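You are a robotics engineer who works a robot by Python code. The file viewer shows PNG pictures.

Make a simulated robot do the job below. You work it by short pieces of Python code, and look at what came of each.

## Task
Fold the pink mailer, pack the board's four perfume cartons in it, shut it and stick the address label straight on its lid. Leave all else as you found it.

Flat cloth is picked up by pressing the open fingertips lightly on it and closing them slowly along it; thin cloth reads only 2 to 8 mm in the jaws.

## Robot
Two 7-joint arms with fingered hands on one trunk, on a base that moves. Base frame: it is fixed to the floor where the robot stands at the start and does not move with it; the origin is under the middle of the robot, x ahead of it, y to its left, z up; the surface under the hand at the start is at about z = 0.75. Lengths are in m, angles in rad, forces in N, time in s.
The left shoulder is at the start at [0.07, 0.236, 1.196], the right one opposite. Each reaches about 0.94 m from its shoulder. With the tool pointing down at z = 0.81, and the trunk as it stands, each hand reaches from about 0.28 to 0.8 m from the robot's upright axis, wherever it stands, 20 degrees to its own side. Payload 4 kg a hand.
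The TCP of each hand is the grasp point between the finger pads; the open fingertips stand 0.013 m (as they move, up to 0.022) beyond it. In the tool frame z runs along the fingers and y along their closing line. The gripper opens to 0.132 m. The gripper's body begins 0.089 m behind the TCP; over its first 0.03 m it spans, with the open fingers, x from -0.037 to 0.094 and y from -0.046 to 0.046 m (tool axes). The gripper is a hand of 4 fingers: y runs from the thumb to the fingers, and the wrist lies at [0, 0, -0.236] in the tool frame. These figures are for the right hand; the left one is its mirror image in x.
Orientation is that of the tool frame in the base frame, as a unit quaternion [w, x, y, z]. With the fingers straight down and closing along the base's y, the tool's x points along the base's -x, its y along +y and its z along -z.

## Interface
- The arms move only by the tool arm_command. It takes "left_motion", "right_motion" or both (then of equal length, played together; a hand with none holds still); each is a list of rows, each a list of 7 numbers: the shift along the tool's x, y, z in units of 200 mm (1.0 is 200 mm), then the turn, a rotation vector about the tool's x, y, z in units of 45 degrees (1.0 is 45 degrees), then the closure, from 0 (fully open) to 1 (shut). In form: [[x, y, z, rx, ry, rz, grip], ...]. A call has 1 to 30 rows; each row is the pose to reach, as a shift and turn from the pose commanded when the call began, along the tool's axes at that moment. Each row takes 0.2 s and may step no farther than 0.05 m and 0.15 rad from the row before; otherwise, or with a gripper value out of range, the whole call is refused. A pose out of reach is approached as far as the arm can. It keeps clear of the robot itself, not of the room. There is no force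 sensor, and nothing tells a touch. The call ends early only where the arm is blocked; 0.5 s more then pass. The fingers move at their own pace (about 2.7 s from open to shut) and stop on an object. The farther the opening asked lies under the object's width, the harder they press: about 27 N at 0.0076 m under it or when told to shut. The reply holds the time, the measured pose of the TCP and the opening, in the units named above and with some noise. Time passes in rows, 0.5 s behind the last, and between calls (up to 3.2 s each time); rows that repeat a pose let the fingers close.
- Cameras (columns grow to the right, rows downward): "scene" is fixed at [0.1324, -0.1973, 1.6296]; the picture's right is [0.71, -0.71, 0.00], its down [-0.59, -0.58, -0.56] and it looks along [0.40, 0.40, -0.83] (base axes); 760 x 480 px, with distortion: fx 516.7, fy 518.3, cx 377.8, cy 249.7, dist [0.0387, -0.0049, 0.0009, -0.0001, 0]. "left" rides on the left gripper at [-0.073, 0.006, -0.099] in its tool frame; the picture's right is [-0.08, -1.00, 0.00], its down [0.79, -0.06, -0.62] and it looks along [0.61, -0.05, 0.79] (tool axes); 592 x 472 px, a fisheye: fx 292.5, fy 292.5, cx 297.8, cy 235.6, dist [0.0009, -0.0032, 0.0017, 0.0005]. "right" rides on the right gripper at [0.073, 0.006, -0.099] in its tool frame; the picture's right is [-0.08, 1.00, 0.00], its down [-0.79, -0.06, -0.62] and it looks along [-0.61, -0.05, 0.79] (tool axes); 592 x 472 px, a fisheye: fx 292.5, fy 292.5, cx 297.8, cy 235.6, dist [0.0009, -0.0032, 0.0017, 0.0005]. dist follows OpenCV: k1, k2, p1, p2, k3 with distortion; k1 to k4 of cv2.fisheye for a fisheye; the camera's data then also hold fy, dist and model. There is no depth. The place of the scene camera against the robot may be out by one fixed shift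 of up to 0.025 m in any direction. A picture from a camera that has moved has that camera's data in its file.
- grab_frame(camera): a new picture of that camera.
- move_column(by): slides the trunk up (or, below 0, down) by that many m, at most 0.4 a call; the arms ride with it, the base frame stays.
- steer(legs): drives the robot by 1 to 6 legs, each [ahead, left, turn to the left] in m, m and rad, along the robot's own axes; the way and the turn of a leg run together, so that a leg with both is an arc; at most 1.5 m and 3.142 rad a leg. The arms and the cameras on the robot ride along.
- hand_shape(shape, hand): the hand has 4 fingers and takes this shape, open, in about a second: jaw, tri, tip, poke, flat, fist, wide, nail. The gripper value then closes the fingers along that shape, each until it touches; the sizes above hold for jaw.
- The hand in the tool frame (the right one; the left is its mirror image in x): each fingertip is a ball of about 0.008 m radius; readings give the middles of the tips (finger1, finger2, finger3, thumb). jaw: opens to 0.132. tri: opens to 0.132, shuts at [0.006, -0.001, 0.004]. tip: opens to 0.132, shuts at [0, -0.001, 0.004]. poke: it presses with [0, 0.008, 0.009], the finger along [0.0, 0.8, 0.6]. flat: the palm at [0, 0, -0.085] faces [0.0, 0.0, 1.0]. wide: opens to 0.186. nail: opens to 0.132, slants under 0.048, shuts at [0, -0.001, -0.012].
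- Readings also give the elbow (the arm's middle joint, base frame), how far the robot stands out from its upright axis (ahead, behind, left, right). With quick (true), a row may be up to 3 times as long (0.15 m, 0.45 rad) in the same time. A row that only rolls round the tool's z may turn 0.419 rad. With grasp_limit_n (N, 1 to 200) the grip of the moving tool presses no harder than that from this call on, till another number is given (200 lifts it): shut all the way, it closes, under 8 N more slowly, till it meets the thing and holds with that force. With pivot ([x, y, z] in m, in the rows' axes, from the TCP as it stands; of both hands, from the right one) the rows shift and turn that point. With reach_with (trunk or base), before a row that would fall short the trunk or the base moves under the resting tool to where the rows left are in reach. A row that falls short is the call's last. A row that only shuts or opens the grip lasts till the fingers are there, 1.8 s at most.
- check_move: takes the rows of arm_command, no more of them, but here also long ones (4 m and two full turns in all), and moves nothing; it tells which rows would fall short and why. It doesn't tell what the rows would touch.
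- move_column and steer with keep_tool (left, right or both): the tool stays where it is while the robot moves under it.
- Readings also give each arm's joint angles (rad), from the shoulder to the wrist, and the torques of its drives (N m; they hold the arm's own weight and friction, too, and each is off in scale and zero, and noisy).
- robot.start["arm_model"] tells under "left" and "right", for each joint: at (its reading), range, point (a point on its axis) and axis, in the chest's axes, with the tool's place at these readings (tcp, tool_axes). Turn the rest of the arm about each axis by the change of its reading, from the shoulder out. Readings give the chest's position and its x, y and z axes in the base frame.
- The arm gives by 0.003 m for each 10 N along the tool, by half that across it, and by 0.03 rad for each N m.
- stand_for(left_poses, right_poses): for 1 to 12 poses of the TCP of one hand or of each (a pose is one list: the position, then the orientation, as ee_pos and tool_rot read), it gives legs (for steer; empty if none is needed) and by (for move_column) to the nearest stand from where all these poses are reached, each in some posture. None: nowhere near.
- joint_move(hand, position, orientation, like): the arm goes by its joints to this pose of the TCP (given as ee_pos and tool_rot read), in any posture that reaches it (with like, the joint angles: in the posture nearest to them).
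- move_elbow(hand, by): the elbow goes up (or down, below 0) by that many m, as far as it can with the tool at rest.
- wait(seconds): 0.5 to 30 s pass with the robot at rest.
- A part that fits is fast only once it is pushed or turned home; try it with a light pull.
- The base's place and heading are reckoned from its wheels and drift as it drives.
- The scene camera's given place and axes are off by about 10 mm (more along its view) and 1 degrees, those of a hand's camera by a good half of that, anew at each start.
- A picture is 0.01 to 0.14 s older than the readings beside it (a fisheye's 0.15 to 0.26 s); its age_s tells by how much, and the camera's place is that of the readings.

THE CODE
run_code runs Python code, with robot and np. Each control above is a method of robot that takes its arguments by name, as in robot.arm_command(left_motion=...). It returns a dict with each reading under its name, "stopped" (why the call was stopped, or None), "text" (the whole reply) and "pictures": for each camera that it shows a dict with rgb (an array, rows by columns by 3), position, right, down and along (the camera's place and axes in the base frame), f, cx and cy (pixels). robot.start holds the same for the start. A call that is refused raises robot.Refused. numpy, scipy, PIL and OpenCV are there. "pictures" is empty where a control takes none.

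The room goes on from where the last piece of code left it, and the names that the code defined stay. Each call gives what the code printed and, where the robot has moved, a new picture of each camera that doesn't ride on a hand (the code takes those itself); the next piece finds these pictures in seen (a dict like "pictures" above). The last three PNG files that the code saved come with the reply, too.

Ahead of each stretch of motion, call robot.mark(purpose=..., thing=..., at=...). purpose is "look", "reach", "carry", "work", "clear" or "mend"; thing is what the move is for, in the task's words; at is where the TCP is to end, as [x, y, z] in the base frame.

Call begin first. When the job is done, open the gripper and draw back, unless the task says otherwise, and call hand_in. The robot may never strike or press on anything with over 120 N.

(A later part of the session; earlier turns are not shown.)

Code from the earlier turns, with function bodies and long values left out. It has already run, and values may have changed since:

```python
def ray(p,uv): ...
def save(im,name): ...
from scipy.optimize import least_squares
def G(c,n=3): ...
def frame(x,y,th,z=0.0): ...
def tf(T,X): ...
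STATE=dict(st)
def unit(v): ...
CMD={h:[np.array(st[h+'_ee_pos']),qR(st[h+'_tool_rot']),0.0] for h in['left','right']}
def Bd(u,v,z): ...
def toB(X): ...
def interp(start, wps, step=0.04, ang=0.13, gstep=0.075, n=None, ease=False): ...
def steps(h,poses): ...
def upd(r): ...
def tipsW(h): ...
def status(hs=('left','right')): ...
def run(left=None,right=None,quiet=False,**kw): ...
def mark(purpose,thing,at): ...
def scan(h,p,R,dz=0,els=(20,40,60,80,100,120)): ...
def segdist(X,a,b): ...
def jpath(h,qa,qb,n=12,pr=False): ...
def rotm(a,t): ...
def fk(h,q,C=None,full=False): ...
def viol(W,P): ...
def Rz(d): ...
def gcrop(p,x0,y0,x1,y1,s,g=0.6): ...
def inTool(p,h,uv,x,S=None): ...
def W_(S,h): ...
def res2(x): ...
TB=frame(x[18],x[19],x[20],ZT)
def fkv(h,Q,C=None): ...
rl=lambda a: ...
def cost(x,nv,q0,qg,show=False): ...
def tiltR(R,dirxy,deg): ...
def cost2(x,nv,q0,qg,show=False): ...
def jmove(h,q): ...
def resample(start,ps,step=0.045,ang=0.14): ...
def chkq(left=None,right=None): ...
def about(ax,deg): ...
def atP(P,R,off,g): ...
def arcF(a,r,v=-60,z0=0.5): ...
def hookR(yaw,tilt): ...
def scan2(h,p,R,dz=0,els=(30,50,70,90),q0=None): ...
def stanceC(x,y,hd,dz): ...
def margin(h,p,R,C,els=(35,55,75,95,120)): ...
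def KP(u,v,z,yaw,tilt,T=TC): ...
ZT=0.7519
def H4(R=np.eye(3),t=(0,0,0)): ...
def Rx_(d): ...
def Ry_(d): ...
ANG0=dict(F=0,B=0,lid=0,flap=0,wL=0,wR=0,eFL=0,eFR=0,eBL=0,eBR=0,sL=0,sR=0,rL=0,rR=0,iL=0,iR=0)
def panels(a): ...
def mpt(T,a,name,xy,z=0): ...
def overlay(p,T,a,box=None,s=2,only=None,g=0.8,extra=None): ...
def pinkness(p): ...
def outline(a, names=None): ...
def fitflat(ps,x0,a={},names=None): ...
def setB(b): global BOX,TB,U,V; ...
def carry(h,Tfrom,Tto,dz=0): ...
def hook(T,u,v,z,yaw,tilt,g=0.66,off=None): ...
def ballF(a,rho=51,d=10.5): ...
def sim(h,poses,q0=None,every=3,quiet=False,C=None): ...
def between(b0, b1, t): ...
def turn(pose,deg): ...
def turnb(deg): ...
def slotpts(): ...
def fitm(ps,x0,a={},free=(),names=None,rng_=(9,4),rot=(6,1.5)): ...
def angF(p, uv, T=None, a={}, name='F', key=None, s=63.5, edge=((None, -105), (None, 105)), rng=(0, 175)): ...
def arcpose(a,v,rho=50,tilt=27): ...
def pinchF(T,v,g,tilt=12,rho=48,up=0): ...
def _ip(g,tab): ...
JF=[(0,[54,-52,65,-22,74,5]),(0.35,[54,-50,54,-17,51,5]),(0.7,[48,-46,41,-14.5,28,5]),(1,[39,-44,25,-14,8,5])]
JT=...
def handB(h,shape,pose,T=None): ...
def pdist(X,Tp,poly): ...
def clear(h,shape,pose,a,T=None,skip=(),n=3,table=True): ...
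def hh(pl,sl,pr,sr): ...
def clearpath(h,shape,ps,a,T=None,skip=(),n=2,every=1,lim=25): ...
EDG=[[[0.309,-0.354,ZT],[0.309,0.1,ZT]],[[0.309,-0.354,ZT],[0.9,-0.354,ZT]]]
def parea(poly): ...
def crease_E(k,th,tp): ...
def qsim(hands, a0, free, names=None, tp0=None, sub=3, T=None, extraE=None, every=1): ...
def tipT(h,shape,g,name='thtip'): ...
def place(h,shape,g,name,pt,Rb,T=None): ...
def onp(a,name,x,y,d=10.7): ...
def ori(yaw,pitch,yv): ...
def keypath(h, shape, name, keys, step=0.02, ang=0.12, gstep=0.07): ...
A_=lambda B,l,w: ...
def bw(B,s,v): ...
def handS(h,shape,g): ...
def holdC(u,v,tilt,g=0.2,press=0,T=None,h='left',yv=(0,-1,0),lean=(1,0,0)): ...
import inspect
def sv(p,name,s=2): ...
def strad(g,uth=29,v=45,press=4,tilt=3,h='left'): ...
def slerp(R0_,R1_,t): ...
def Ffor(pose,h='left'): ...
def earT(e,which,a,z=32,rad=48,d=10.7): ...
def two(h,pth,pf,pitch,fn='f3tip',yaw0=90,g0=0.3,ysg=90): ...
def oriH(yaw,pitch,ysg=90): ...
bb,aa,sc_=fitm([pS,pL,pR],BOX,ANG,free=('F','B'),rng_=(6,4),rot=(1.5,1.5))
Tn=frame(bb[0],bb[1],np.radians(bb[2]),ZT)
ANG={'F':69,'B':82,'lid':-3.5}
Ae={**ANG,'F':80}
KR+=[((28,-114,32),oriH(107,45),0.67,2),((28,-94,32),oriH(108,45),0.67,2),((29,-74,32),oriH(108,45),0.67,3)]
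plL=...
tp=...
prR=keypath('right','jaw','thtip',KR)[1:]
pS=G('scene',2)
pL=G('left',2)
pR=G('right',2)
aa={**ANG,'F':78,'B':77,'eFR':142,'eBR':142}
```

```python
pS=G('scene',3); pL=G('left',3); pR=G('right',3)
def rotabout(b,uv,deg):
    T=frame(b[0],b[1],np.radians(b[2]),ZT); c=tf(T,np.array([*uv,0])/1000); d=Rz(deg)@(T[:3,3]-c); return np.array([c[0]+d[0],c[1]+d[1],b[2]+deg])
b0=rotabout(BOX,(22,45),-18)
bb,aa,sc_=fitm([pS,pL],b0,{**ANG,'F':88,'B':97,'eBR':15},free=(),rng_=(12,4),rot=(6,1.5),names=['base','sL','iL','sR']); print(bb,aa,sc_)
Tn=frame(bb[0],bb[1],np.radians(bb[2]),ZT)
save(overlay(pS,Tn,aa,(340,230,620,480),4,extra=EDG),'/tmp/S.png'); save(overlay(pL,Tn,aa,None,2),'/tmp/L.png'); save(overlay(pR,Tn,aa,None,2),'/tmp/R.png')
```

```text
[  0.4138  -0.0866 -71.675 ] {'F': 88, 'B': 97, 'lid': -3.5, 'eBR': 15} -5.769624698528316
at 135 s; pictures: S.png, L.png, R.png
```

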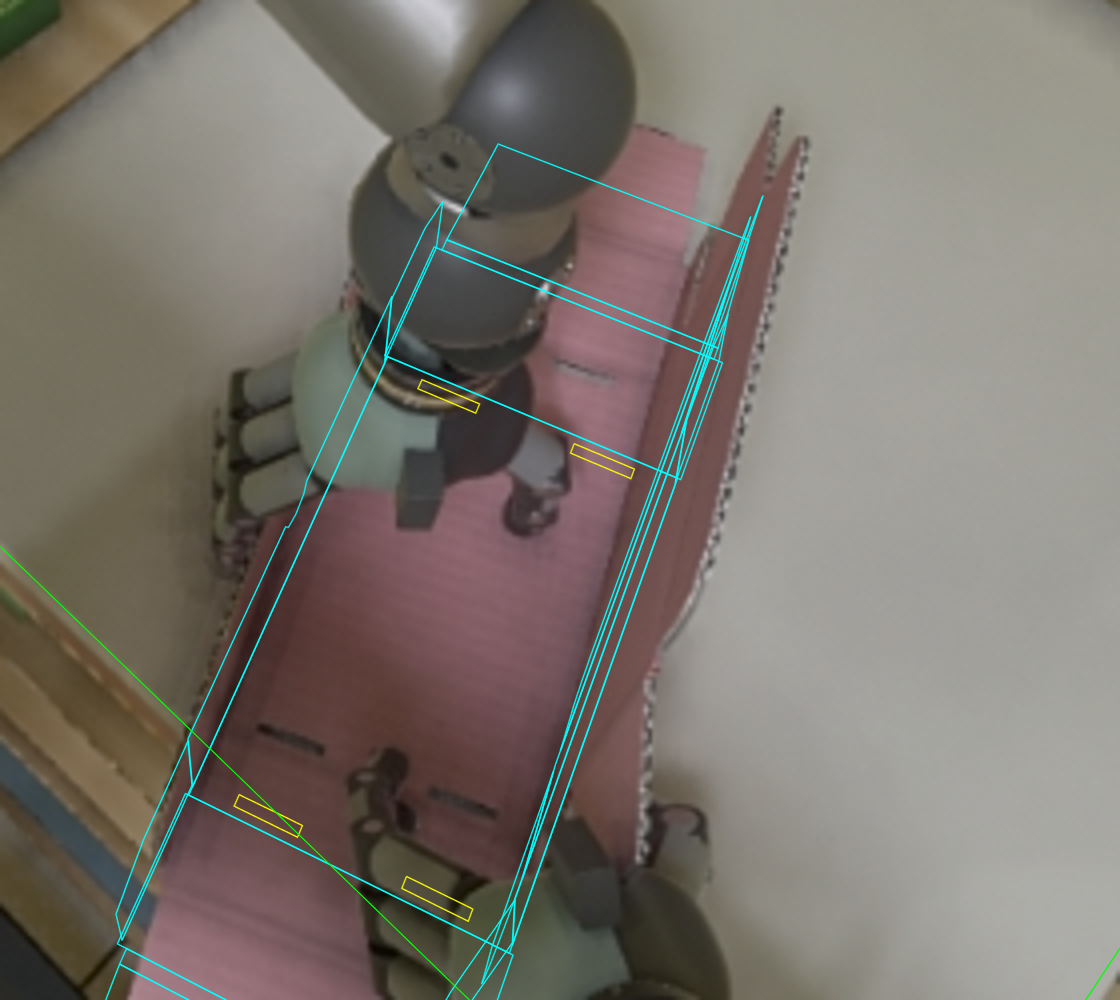

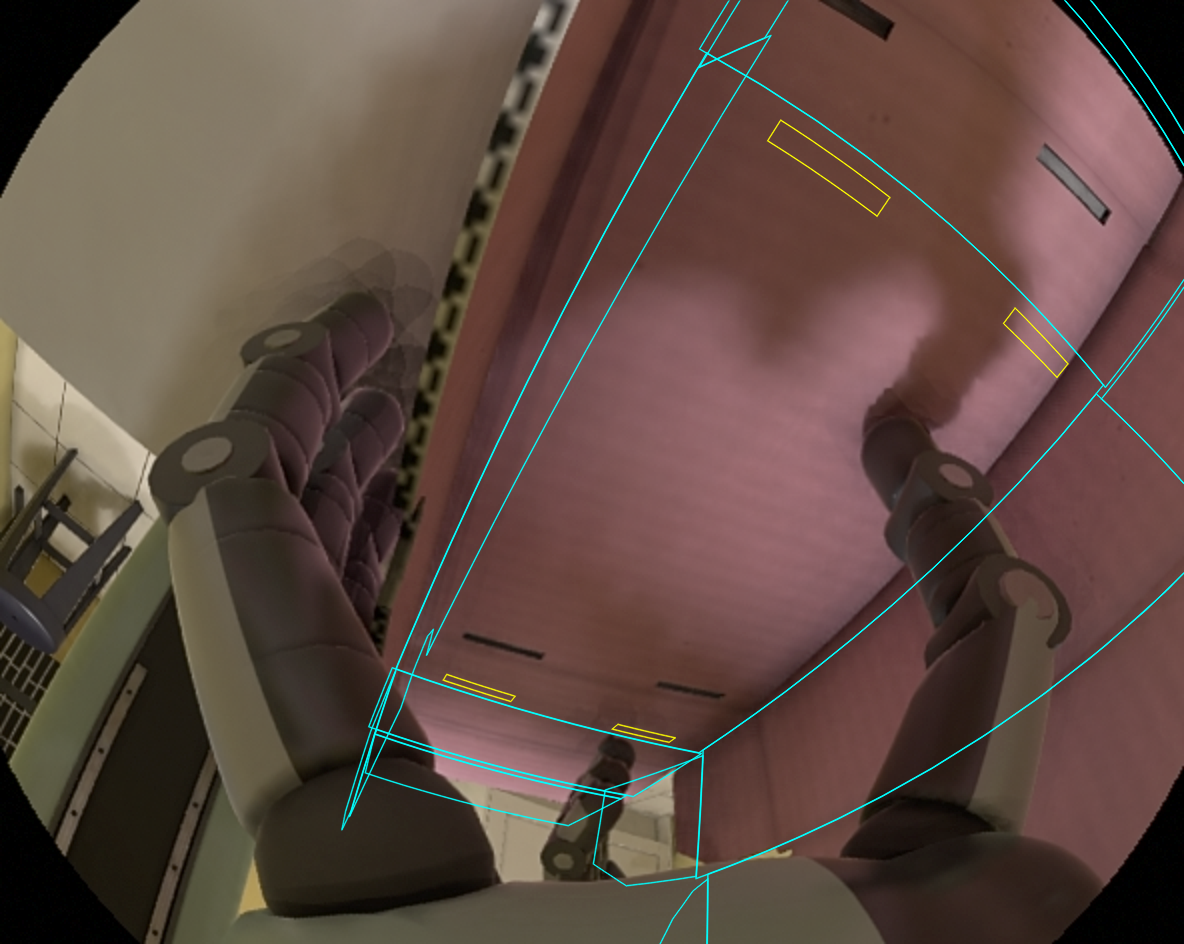

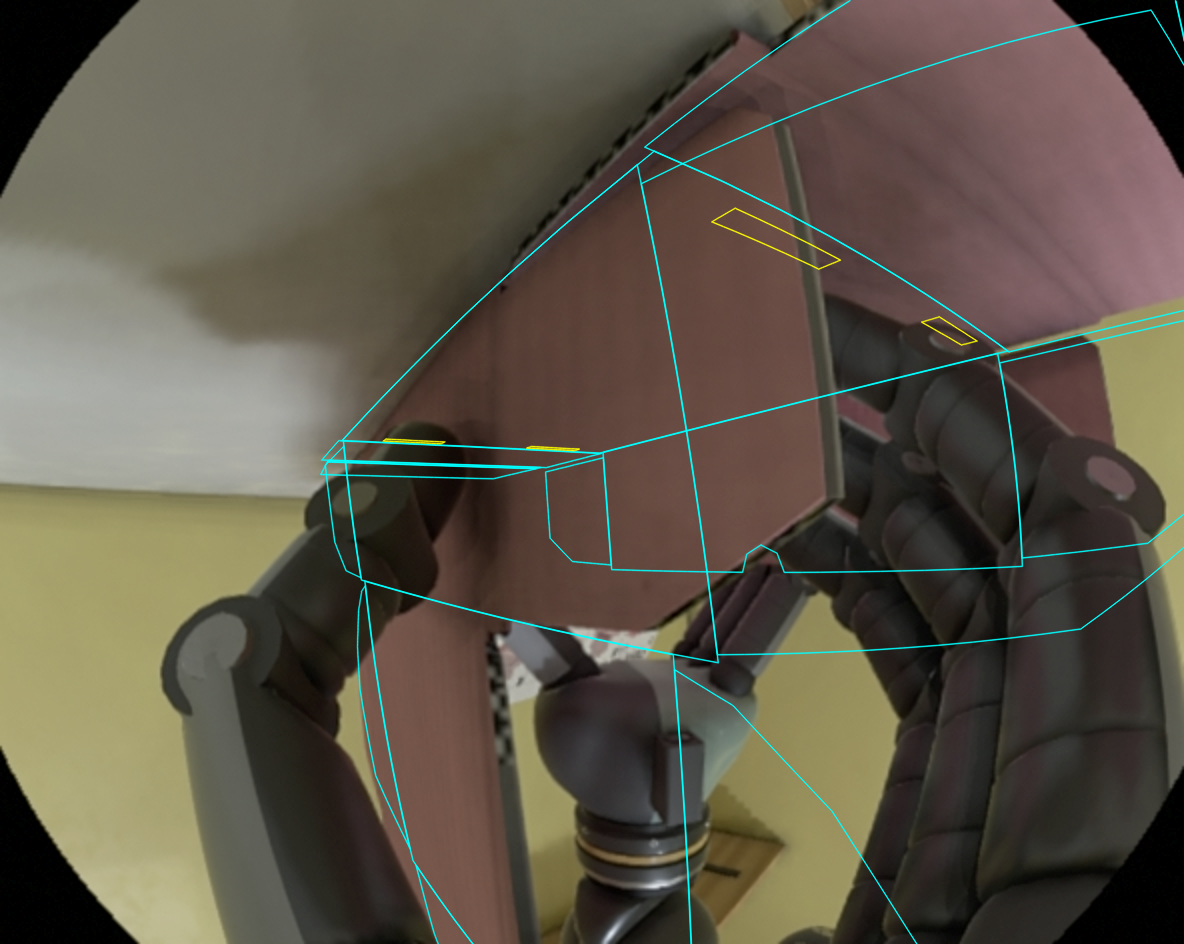

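```python
def pt(x,y,box=(0,0),s=2): return np.array([(x+0.5)/s-0.5+box[0],(y+0.5)/s-0.5+box[1]])
def fitpts(obs,b0,a0,free=(),fixb=False):
    # obs: (pic, uv, panel, (x,y[,z]))
    def res(x):
        b=b0 if fixb else [x[0]/1000,x[1]/1000,x[2]]; aa={**a0,**dict(zip(free,x[3:]))}; P=panels(aa); T=frame(b[0],b[1],np.radians(b[2]),ZT); o=[]
        for p,uv,n,xy in obs:
            X=tf(T,tf(P[n][0],[xy[0],xy[1],xy[2] if len(xy)>2 else 0])/1000); d=X-p['position']; rr=unit(ray(p,uv)); o+=list(np.cross(rr,d)*1000)
        return np.array(o+list((x[3:]-np.array([a0[k] for k in free]))*0.003)+list((x[:3]-[b0[0]*1000,b0[1]*1000,b0[2]])*0.003))
    so=least_squares(res,[b0[0]*1000,b0[1]*1000,b0[2]]+[a0[k] for k in free]); x=so.x
    print('res',np.round(np.linalg.norm(so.fun[:3*len(obs)].reshape(-1,3),axis=1),1))
    return (np.array(b0) if fixb else np.array([x[0]/1000,x[1]/1000,x[2]])),{**a0,**{k:round(float(v),1) for k,v in zip(free,x[3:])}}
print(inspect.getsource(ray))
bx=(340,230)
obs=[(pL,pt(1075,186),'base',(36.5,102)),(pL,pt(502,646),'base',(-36.5,-102)),(pL,pt(690,690),'base',(36.5,-102)),
(pS,pt(585,372,bx,4),'base',(36.5,102)),(pS,pt(292,740,bx,4),'base',(-36.5,-102)),(pS,pt(463,803,bx,4),'base',(36.5,-102))]
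bb,aa=fitpts(obs,b0,{**ANG,'F':85,'B':95,'eBR':15}); print(bb)
obs+=[(pR,pt(835,497),'eBR',(65,45,-1)),(pR,pt(778,118),'eBR',(65,3,-1)),(pR,pt(660,627),'eBR',(40,59.5,-1.7)),(pR,pt(500,622),'eBR',(0,61,-1.7)),(pS,pt(778,108,bx,4),'wL',(53.5,-109.5))]
bb,aa=fitpts(obs,bb,aa,free=('B','eBR','lid')); print(bb,aa)
Tn=frame(bb[0],bb[1],np.radians(bb[2]),ZT)
save(overlay(pS,Tn,aa,(340,230,620,480),4,extra=EDG),'/tmp/S.png'); save(overlay(pL,Tn,aa,None,2),'/tmp/L.png'); save(overlay(pR,Tn,aa,None,2),'/tmp/R.png')
```

```text
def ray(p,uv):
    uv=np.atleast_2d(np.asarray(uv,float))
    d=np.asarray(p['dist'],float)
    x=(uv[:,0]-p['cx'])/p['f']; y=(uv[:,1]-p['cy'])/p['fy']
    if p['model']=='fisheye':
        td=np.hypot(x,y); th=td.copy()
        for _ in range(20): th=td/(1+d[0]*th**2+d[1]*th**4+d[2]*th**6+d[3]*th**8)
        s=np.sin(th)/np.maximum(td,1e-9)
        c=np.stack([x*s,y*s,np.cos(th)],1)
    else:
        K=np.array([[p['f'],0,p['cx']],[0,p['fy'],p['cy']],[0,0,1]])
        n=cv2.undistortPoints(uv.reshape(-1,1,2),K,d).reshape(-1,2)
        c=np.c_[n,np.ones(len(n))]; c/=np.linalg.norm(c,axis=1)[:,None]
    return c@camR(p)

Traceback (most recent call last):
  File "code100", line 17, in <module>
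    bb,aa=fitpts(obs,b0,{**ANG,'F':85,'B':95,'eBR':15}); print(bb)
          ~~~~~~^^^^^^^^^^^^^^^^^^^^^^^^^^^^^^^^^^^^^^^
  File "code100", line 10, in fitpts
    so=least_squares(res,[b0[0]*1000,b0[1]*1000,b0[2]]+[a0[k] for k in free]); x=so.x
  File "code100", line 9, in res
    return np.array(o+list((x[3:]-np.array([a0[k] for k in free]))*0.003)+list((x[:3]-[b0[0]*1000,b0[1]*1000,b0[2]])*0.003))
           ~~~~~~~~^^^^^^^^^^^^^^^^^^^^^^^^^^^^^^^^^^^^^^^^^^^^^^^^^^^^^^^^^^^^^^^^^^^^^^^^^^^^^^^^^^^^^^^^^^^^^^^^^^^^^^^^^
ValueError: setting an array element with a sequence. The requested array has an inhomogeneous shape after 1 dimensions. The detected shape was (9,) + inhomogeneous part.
at 135 s; pictures: none, as the robot has not moved
```

```python
def fitpts(obs,b0,a0,free=(),fixb=False):
    RR=[ray(o[0],o[1])[0] for o in obs]
    def res(x):
        b=b0 if fixb else [x[0]/1000,x[1]/1000,x[2]]; aa={**a0,**dict(zip(free,x[3:]))}; P=panels(aa); T=frame(b[0],b[1],np.radians(b[2]),ZT); o=[]
        for (p,uv,n,xy),rr in zip(obs,RR):
            X=tf(T,tf(P[n][0],[xy[0],xy[1],xy[2] if len(xy)>2 else 0])/1000); d=X-p['position']; o+=list(np.cross(rr,d)*1000)
        return np.array(o+list((x[3:]-np.array([{**ANG0,**a0}[k] for k in free]))*0.003)+list((x[:3]-[b0[0]*1000,b0[1]*1000,b0[2]])*0.003))
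    so=least_squares(res,[b0[0]*1000,b0[1]*1000,b0[2]]+[{**ANG0,**a0}[k] for k in free]); x=so.x
    print('res',np.round(np.linalg.norm(so.fun[:3*len(obs)].reshape(-1,3),axis=1),1))
    return (np.array(b0) if fixb else np.array([x[0]/1000,x[1]/1000,x[2]])),{**a0,**{k:round(float(v),1) for k,v in zip(free,x[3:])}}
bb,aa=fitpts(obs,b0,{**ANG,'F':85,'B':95,'eBR':15}); print(bb)
obs+=[(pR,pt(835,497),'eBR',(65,45,-1)),(pR,pt(778,118),'eBR',(65,3,-1)),(pR,pt(660,627),'eBR',(40,59.5,-1.7)),(pR,pt(500,622),'eBR',(0,61,-1.7)),(pS,pt(778,108,bx,4),'wL',(53.5,-109.5))]
bb,aa=fitpts(obs,bb,aa,free=('B','eBR','lid')); print(bb,aa)
def TBof(b): return frame(b[0],b[1],np.radians(b[2]),ZT)
def show3(T,aa,bx=(340,230,620,480)):
    save(overlay(pS,T,aa,bx,4,extra=EDG),'/tmp/S.png'); save(overlay(pL,T,aa,None,2),'/tmp/L.png'); save(overlay(pR,T,aa,None,2),'/tmp/R.png')
show3(TBof(bb),aa)
```

```text
res [1.1 0.7 0.7 0.4 0.5 0.6]
[  0.4432  -0.0647 -66.686 ]
res [1.9 0.5 0.1 0.4 1.  0.8 1.8 2.8 3.2 1.1 0.2]
[  0.4438  -0.0643 -66.5323] {'F': 85, 'B': 88.7, 'lid': -0.9, 'eBR': 5.6}
at 135 s; pictures: S.png, L.png, R.png
```

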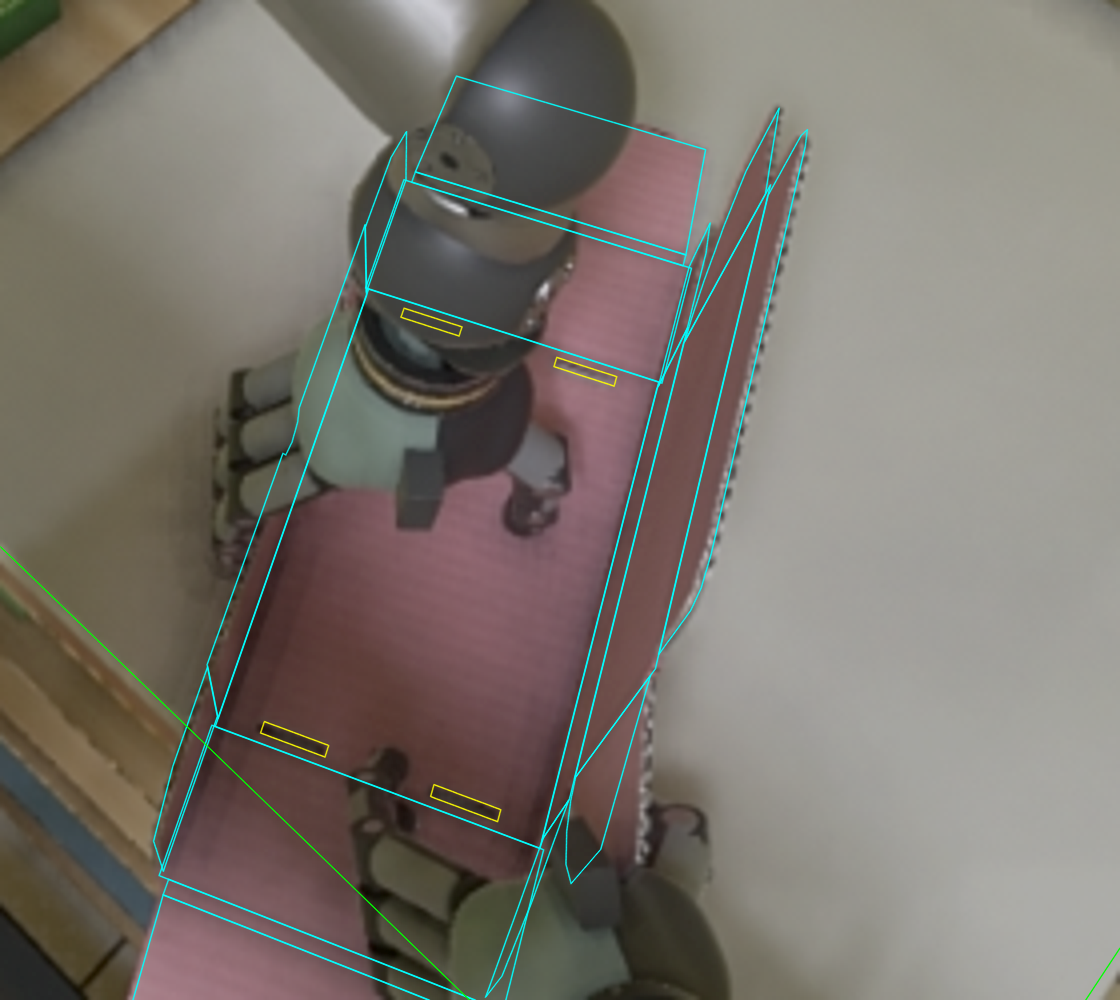

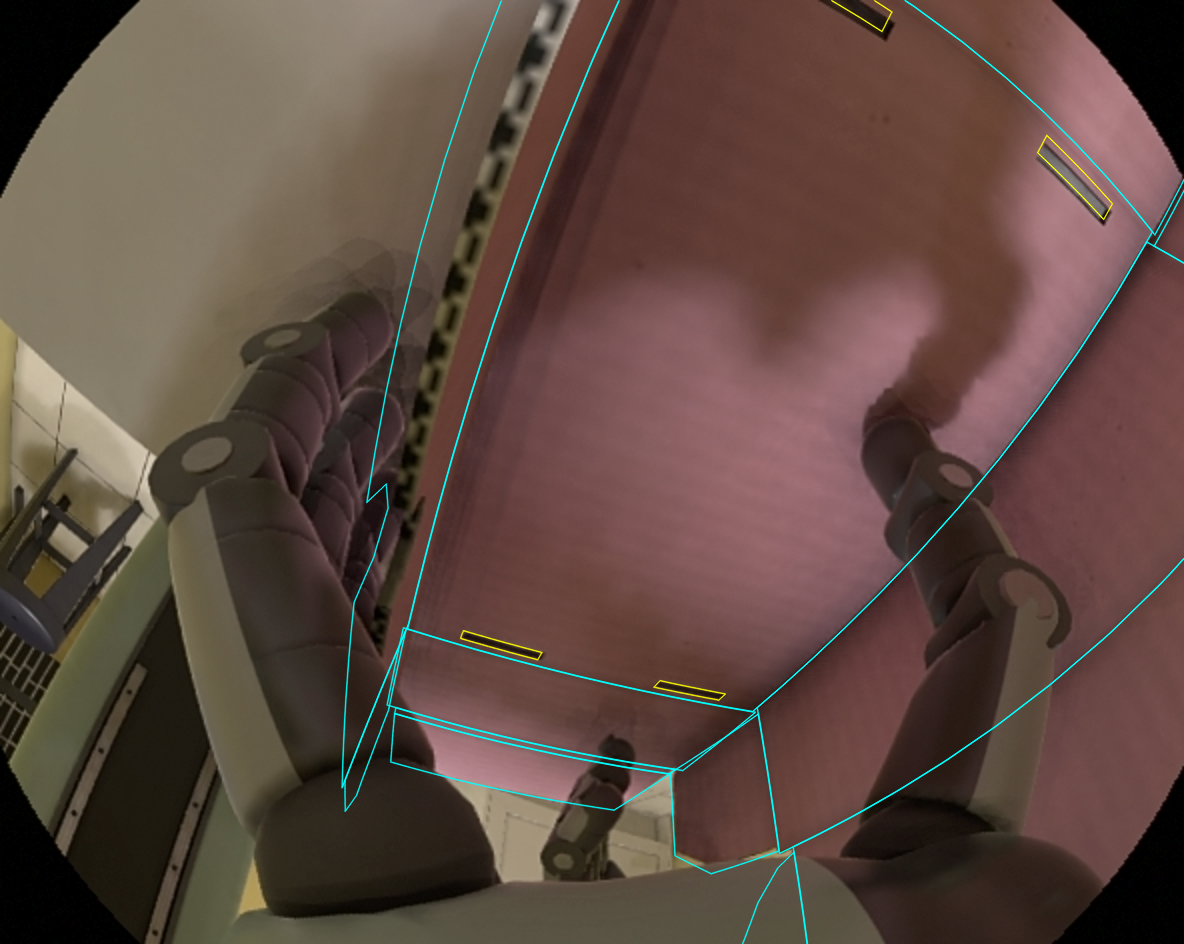

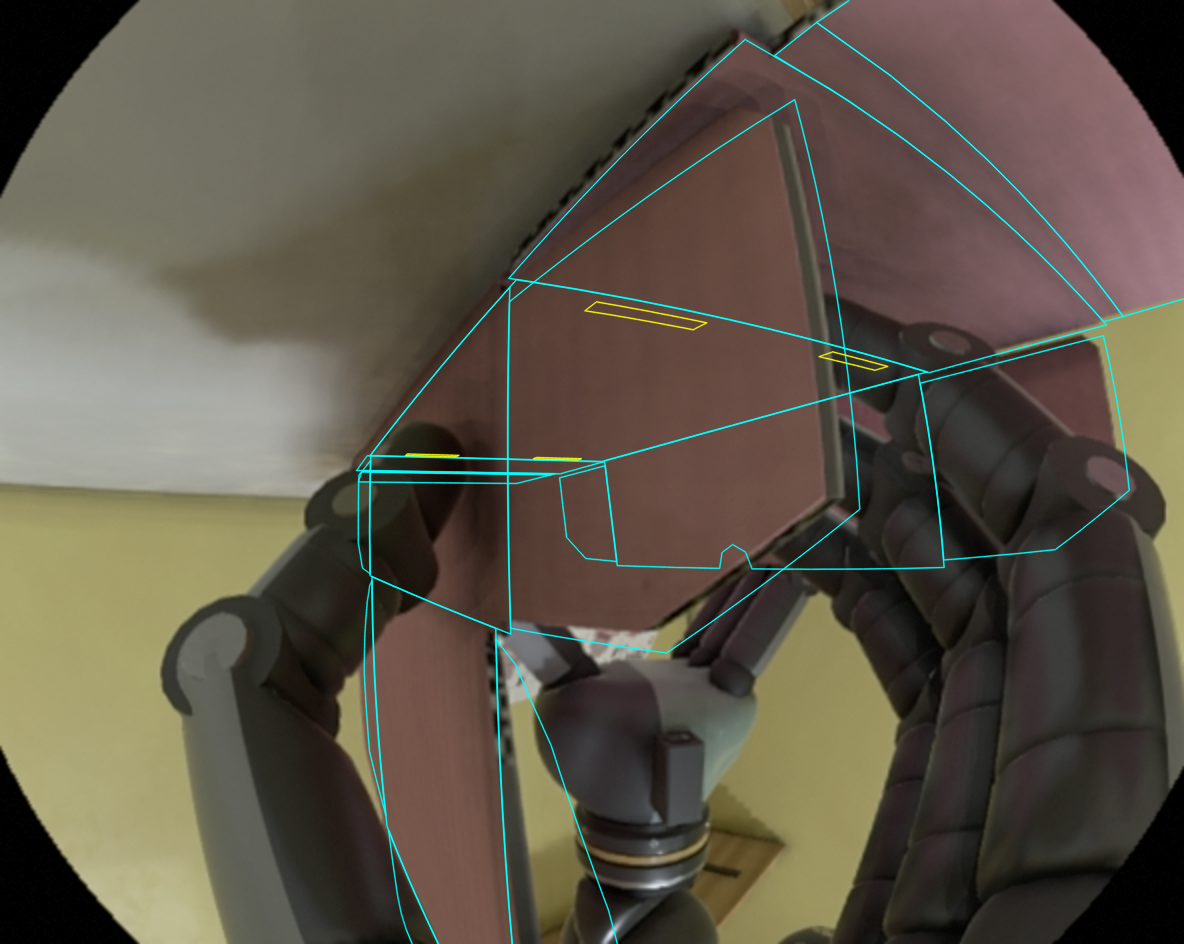

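```python
BOXold=BOX.copy(); TBold=TB.copy()
setB(np.array([0.4434,-0.0646,-66.65])); print(BOX)
status()
ANG={'F':93,'B':88.7,'lid':-1,'eBR':3,'wR':-25}
print(clear('right','jaw',CMD['right'],ANG,n=5)); print(clear('left','jaw',CMD['left'],ANG,n=5))
print({k:v for k,v in STATE.items() if 'stand' in k or 'out' in k or 'chest' in k})
RbR0=TB[:3,:3].T@CMD['right'][1]; thR0=toB(CMD['right'][0]+CMD['right'][1]@tipT('right','jaw',CMD['right'][2])); print(thR0)
KR=[(thR0,RbR0,0.565),((92,-125,34),oriH(120,45),0.42),((96,-165,36),oriH(112,46),0.2),((92,-195,40),oriH(104,50),0.0)]
prR=keypath('right','jaw','thtip',KR)[1:]
print(len(prR),steps('right',prR)); clearpath('right','jaw',prR,{**ANG,'B':82,'wR':-10},n=3,every=1); print(chkq(None,prR)); sim('right',prR,every=3)
```

```text
[  0.4434  -0.0646 -66.65  ]
left B [-31.    2.8  17.1] dev [1.7 0.5 3.6] rot dev [ 0.5 -0.5  0.4] w 0.1075 g 0.19
   tips [[-96.4, 6.9, 14.4], [-89.9, -16.0, 14.8], [-83.7, -38.5, 14.7], [30.4, 22.0, 11.3]]
   q [1.412, -0.026, -2.075, 1.454, -1.089, -0.082, -0.929] tau [15.15, -2.19, 5.54, 1.74, 0.07, 0.58, -0.1]
right B [  48.6 -108.9   35.8] dev [ 0.9 -3.2  1.4] rot dev [ 0.5  0.3 -0.4] w 0.0643 g 0.565
   tips [[21.6, -140.6, 15.4], [12.2, -128.0, 32.7], [3.4, -113.8, 48.2], [82.1, -84.9, 34.4]]
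   q [0.463, 1.23, -1.504, 2.138, -0.009, -0.281, -0.81] tau [8.77, 8.18, 7.0, 5.5, 1.31, 1.11, 0.18]
[('wR', (-10.3, 'body')), ('B', (-1.9, 'thtip')), ('sR', (4.9, 'f1tip')), ('table', (6.6, 'f1tip')), ('eBR', (11.5, 'thM'))]
[('base', (-4.5, 'thtip')), ('F', (-4.4, 'f3P')), ('table', (-2.8, 'thtip')), ('B', (33.0, 'thM')), ('lid', (36.4, 'thP'))]
{'stands out': [0.516, 0.288, 0.301, 0.626], 'chest position': [0.0025, -0.0027, 1.2941], 'chest axes': [[1.0, 0.0, -0.0025], [0.0, 1.0, 0.0018], [0.0025, -0.0018, 1.0]], "left joints allow a turn about the tool's z of": [2.269, -4.189], "right joints allow a turn about the tool's z of": [3.84, -2.269]}
[ 78.6049 -83.3277  32.    ]
10 (np.float64(0.015334583924503193), np.float64(0.052027206702066314))
  0 [('wR', -6.3, 'body'), ('B', -1.2, 'thtip'), ('eBR', 1.8, 'thtip')]
  1 [('eBR', 3.5, 'thtip'), ('B', 4.5, 'thtip'), ('sR', 6.4, 'f1tip')]
  2 [('iR', 7.2, 'f1tip'), ('eBR', 8.5, 'thtip'), ('rR', 9.0, 'f1tip')]
  3 [('iR', 7.9, 'f1tip'), ('eBR', 9.9, 'thtip'), ('rR', 16.3, 'f1tip')]
  4 [('iR', 8.5, 'f1tip'), ('eBR', 11.4, 'thtip'), ('rR', 25.0, 'f1tip')]
  5 [('iR', 9.1, 'f1tip'), ('eBR', 12.8, 'thtip'), ('table', 26.5, 'thtip')]
  6 [('iR', 9.6, 'f1tip'), ('eBR', 14.3, 'thtip'), ('table', 27.0, 'thtip')]
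  7 [('iR', 11.5, 'f1tip'), ('eBR', 13.6, 'thtip'), ('table', 28.3, 'thtip')]
  8 [('iR', 13.3, 'f1tip'), ('eBR', 16.3, 'thtip'), ('table', 29.7, 'thtip')]
  9 [('iR', 16.4, 'f1tip'), ('eBR', 22.1, 'thtip'), ('table', 31.8, 'thtip')]
every row is in reach
0 [ 0.43  1.24 -1.49  2.15 -0.01 -0.29 -0.82] 0.0 elbow [ 0.13 -0.56  1.16]
3 [ 0.28  1.31 -1.47  2.22  0.14 -0.32 -0.89] 0.0 elbow [ 0.1  -0.57  1.18]
6 [ 0.12  1.31 -1.47  2.28  0.34 -0.39 -0.98] 0.0 elbow [ 0.09 -0.57  1.17]
9 [-0.03  1.24 -1.46  2.36  0.55 -0.58 -1.11] 0.0 elbow [ 0.07 -0.56  1.15]
at 135 s; pictures: scene
```

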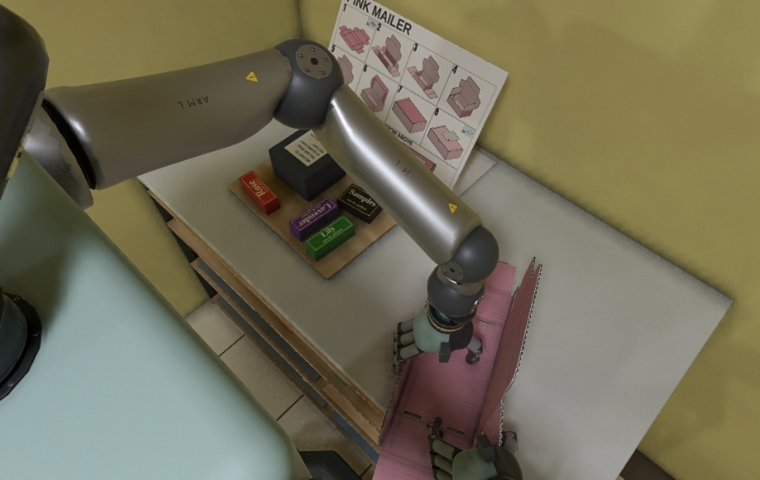

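```python
KR=[(thR0,RbR0,0.565),((90,-125,34),oriH(120,45),0.42),((94,-165,36),oriH(110,45),0.2),((80,-200,36),oriH(97,45),0.0)]
prR=keypath('right','jaw','thtip',KR)[1:]
clearpath('right','jaw',prR,{**ANG,'B':82,'wR':-10},n=2,every=1,lim=9)
mark('mend','pink mailer: right ears',prR[-1][0])
run(None,prR,quiet=True)
r=robot.hand_shape(shape='wide',hand='right'); upd(r); status(); print(np.round(np.array(STATE['right_fingertips'])*1000,1))
pS=G('scene',3); pL=G('left',3); pR=G('right',3)
ANG={'F':93,'B':82,'lid':-3.5,'eBR':0,'wR':0}
show3(TB,ANG)
```

```text
0 [('wR', -6.7, 'body'), ('B', -1.8, 'thtip')]
  1 [('eBR', 2.1, 'thtip'), ('B', 3.3, 'thtip')]
  2 [('eBR', 6.5, 'thtip'), ('iR', 7.2, 'f1tip')]
  3 [('iR', 7.8, 'f1tip'), ('eBR', 8.0, 'thtip')]
  4 [('iR', 8.3, 'f1tip'), ('eBR', 9.4, 'thtip')]
  5 [('iR', 8.8, 'f1tip'), ('eBR', 10.9, 'thtip')]
["right joints allow a turn about the tool's z of: [4.189, -1.745]"]
left B [-30.7   2.3  16.9] dev [ 2.  -0.1  3.4] rot dev [ 0.3 -0.6  0.3] w 0.1065 g 0.19
   tips [[-96.1, 6.4, 14.1], [-89.7, -16.5, 14.6], [-81.5, -38.2, 13.7], [28.9, 21.3, 10.5]]
   q [1.41, -0.028, -2.077, 1.452, -1.087, -0.082, -0.929] tau [15.35, -2.11, 5.17, 0.92, 0.24, 0.31, -0.1]
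right B [   5.8 -213.2   39.5] dev [ 0.3 -1.2  0.7] rot dev [0.  0.1 0.2] w 0.1842 g 0.0
   tips [[-91.8, -250.7, 32.2], [-93.4, -234.4, 48.4], [-96.1, -217.7, 64.4], [107.6, -210.5, 49.8]]
   q [0.026, 1.121, -1.693, 2.307, 0.895, -0.501, -1.225] tau [3.63, 10.1, 1.2, 6.41, 0.5, 0.64, 0.06]
[[  22.9  101.5  -12.3]
 [  -0.1  101.1  -12.2]
 [ -23.4  101.7  -11.5]
 [  -0.3 -101.4  -14.6]]
at 139 s; pictures: scene, S.png, L.png, R.png
```

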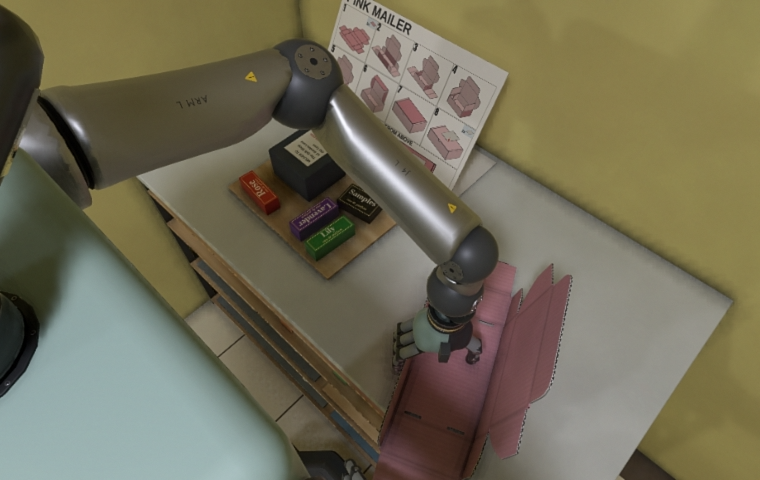

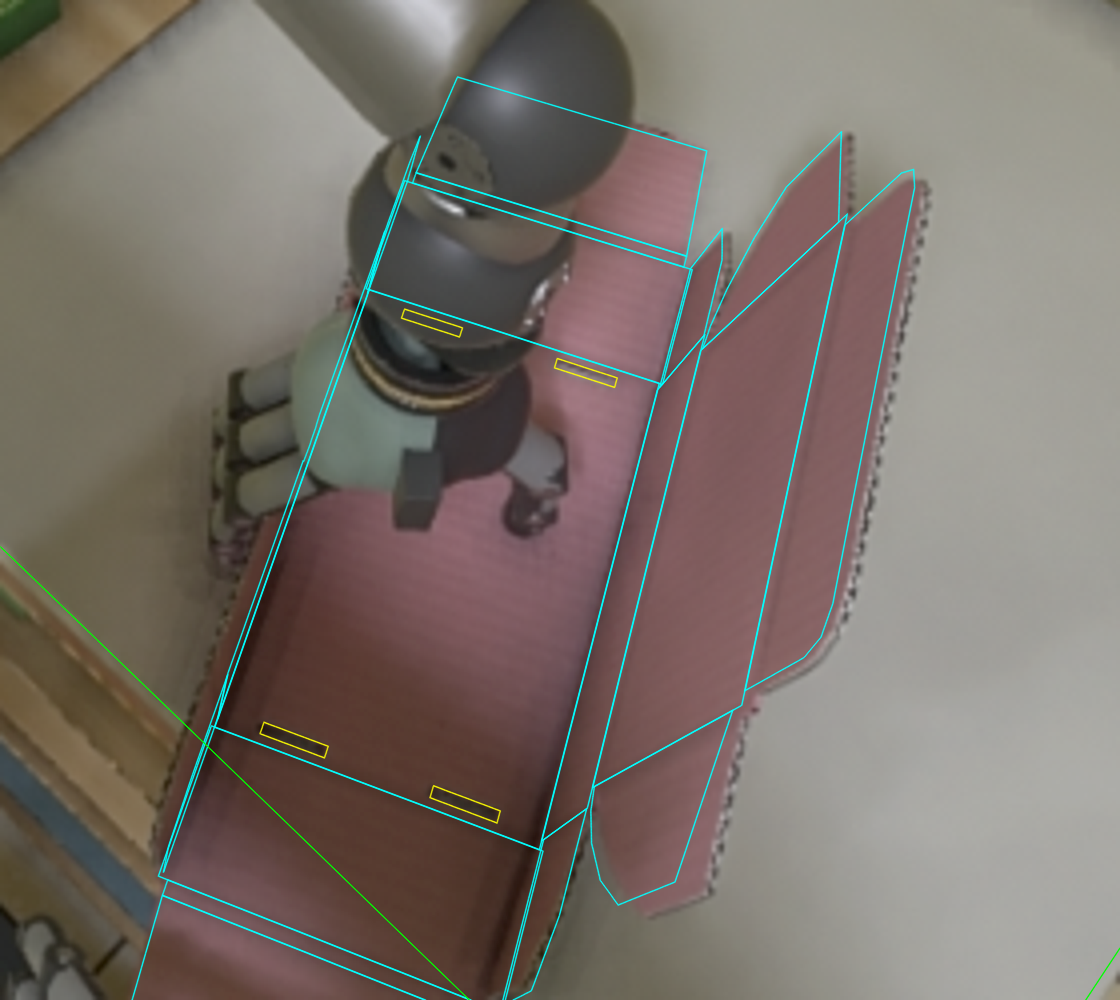

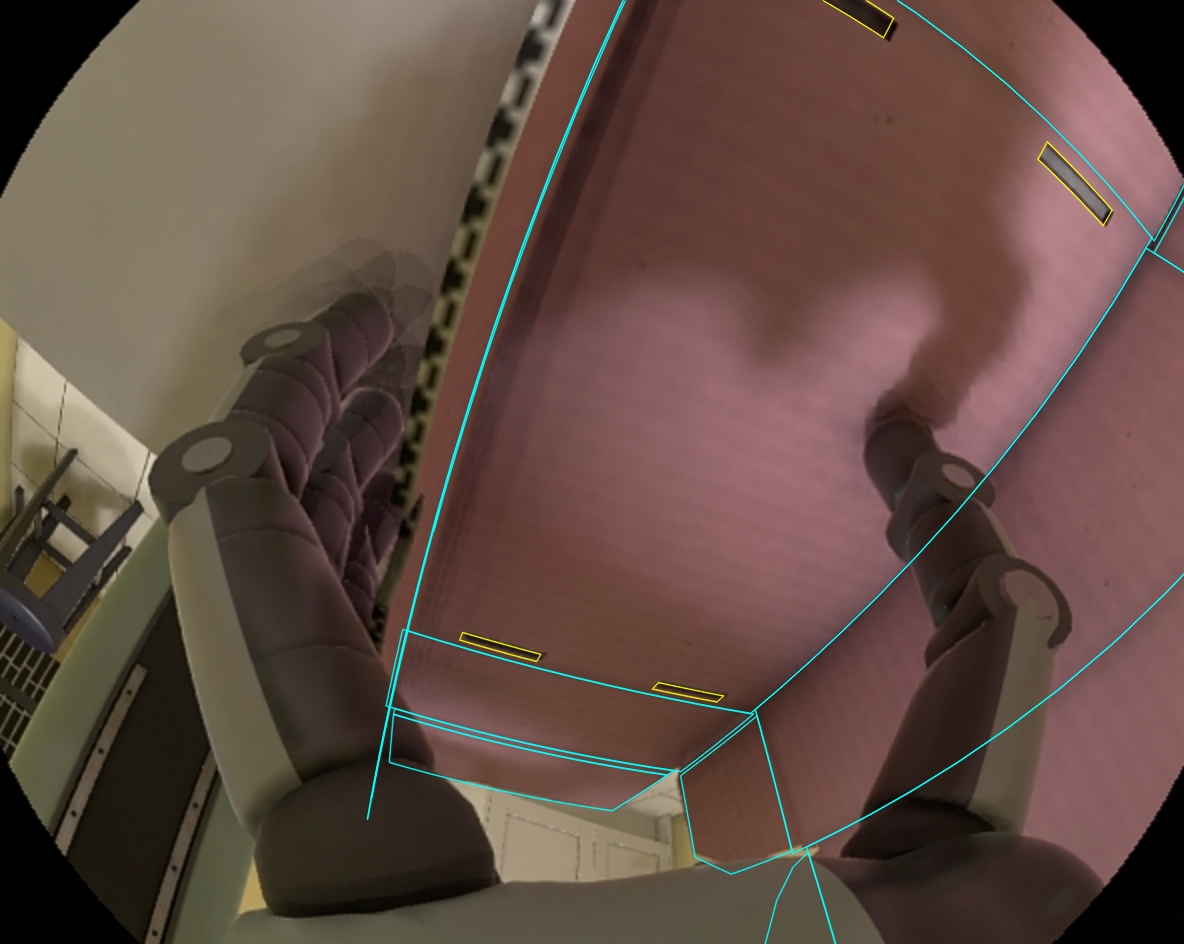

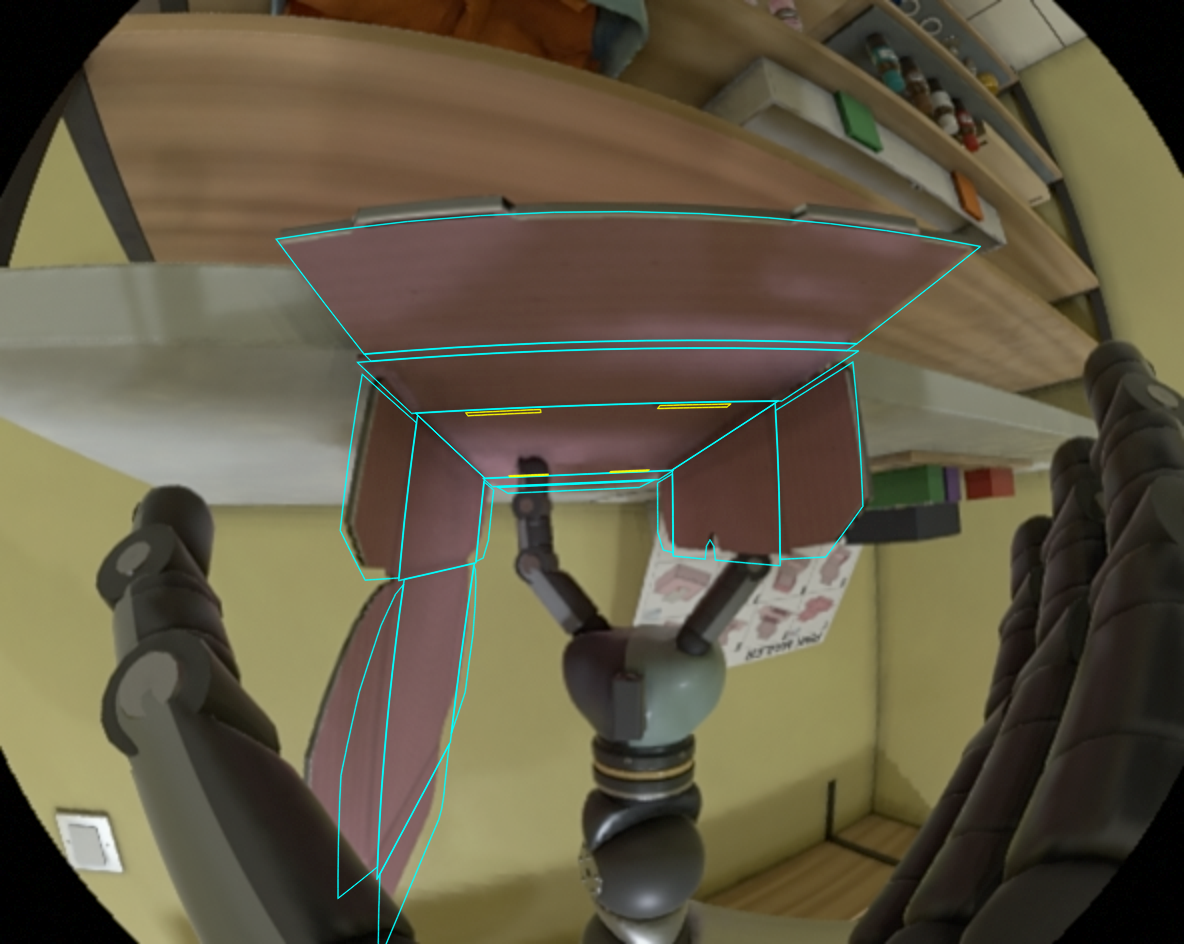

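```python
JF[:0]=[(-0.41,[63,-58,83,-33,101,-12]),(-0.2,[59,-55,75,-27,88,-2])] if JF[0][0]==0 else []
JT[:0]=[(-0.41,[-64,-58,-86,-34,-101,-14.5]),(-0.2,[-60,-54,-79,-26,-89,-4])] if JT[0][0]==0 else []
if '_handS1' not in globals(): _handS1=handS
def w2j(g): return 1-(1-g)*186/132
def j2w(g): return 1-(1-g)*132/186
def handS(h,shape,g): return _handS1(h,'jaw',w2j(g)) if shape=='wide' else _handS1(h,shape,g)
print(tipT('right','wide',0),tipT('right','wide',0.3),tipT('right','jaw',0))
def twoT(h,shape,pth,pf,pitch,fn='f3tip',yaw0=90,g0=0.3,ysg=90,T=None):
    def Rb(x): return oriH(x[0],pitch,ysg)@Rz(x[2])
    def mk(x): return place(h,shape,float(np.clip(x[1],0,1)),'thtip',pth,Rb(x),T)
    def res(x):
        X,r_,N_=handB(h,shape,mk(x),T); return X[N_.index(fn)]-np.array(pf)
    so=least_squares(res,[yaw0,g0,0],bounds=([-400,0,-60],[400,1,60]),x_scale=[30,0.3,30]); return (np.array(pth,float),Rb(so.x),float(so.x[1])),np.round(so.x,2),np.round(so.fun,1)
Ae={**ANG,'F':86,'B':84}
KE=[]
for e,zt_,zf in ((-14,15,42),(22,14,41)):
    k_,x_,f_=twoT('right','wide',earT(e,'eBR',Ae,z=zt_,rad=53),earT(e,'eFR',Ae,z=zf,rad=46),52); KE.append(k_); print(e,np.round(k_[0]),x_,f_)
RbR0=TB[:3,:3].T@CMD['right'][1]; thR0=toB(CMD['right'][0]+CMD['right'][1]@tipT('right','wide',0))
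prR=keypath('right','wide','thtip',[(thR0,RbR0,0.0),(*KE[0],4),(*KE[1],5)])[1:]
n1=len(prR)
pivL=toB(tipsW('left')[3])[:2]; print(pivL)
for t in np.arange(1,9)/8:
    t=0.6*t+0.4*(3*t*t-2*t**3); D=TBof(rotabout(BOX,pivL,18.5*t))@np.linalg.inv(TB); p_,R_,g_=prR[n1-1]; prR.append((tf(D,p_),D[:3,:3]@R_,g_))
clearpath('right','wide',prR[:n1],{**ANG,'F':90,'wR':-12},n=3,lim=12)
# left: ease the press and open a little, thumb fixed
RL_=CMD['left'][1]; thL=CMD['left'][0]+RL_@tipT('left','jaw',0.19)
def Lst(g,dz,R_=None): 
    R_=RL_ if R_ is None else R_; return (thL+[0,0,dz/1000]-R_@tipT('left','jaw',g),R_,g)
plL=[Lst(0.19,0)]*4+[Lst(0.16,0.4),Lst(0.13,0.8),Lst(0.1,1.3),Lst(0.07,1.8),Lst(0.07,2.2)]
print(len(prR),steps('right',prR),chkq(plL,prR),hh(plL,'jaw',prR,'wide')); sim('right',prR,every=4)
```

```text
[ 0.     -0.1009 -0.0145] [ 0.     -0.0746  0.004 ] [ 0.     -0.0755  0.004 ]
-14 [  94. -154.   15.] [99.68  0.08  7.31] [-0.  0.  0.]
22 [  60. -158.   14.] [103.86   0.42  10.32] [ 0.  0. -0.]
[28.9238 21.2548]
  2 [('eBR', 5.2, 'thM'), ('eFR', 8.5, 'f3D'), ('table', 14.5, 'thtip')]
  3 [('eBR', -6.3, 'thM'), ('eFR', -2.5, 'f3M'), ('table', 6.0, 'thtip')]
  4 [('eBR', -5.6, 'thM'), ('eFR', -1.8, 'f3M'), ('table', 5.8, 'thtip')]
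  5 [('eBR', -9.9, 'thM'), ('eFR', -3.6, 'f3D'), ('table', 5.6, 'thtip')]
  6 [('eBR', -9.3, 'thD'), ('eFR', -8.6, 'f3D'), ('sR', 4.1, 'thtip')]
  7 [('eFR', -8.9, 'f2tip'), ('eBR', -5.3, 'thtip'), ('sR', 3.5, 'thtip')]
  8 [('eFR', -3.4, 'f3tip'), ('eBR', 1.3, 'thtip'), ('sR', 3.3, 'thtip')]
17 (np.float64(0.01557295623697884), np.float64(0.04792837750593795)) every row is in reach (92.8, 4, 'f3M', 'f3tip')
0 [ 0.04  1.09 -1.62  2.29  0.81 -0.6  -1.16] 0.0 elbow [ 0.07 -0.53  1.1 ]
4 [ 0.11  1.04 -1.46  2.26  0.47 -0.78 -0.87] 0.0 elbow [ 0.09 -0.52  1.09]
8 [ 0.07  1.08 -1.41  2.28  0.39 -0.74 -0.83] 0.0 elbow [ 0.09 -0.53  1.1 ]
12 [ 0.14  1.21 -1.34  2.26  0.1  -0.56 -0.7 ] 0.0 elbow [ 0.1  -0.55  1.15]
16 [ 0.21  1.29 -1.27  2.2  -0.12 -0.37 -0.66] 0.0 elbow [ 0.1  -0.57  1.17]
at 139 s; pictures: scene
```

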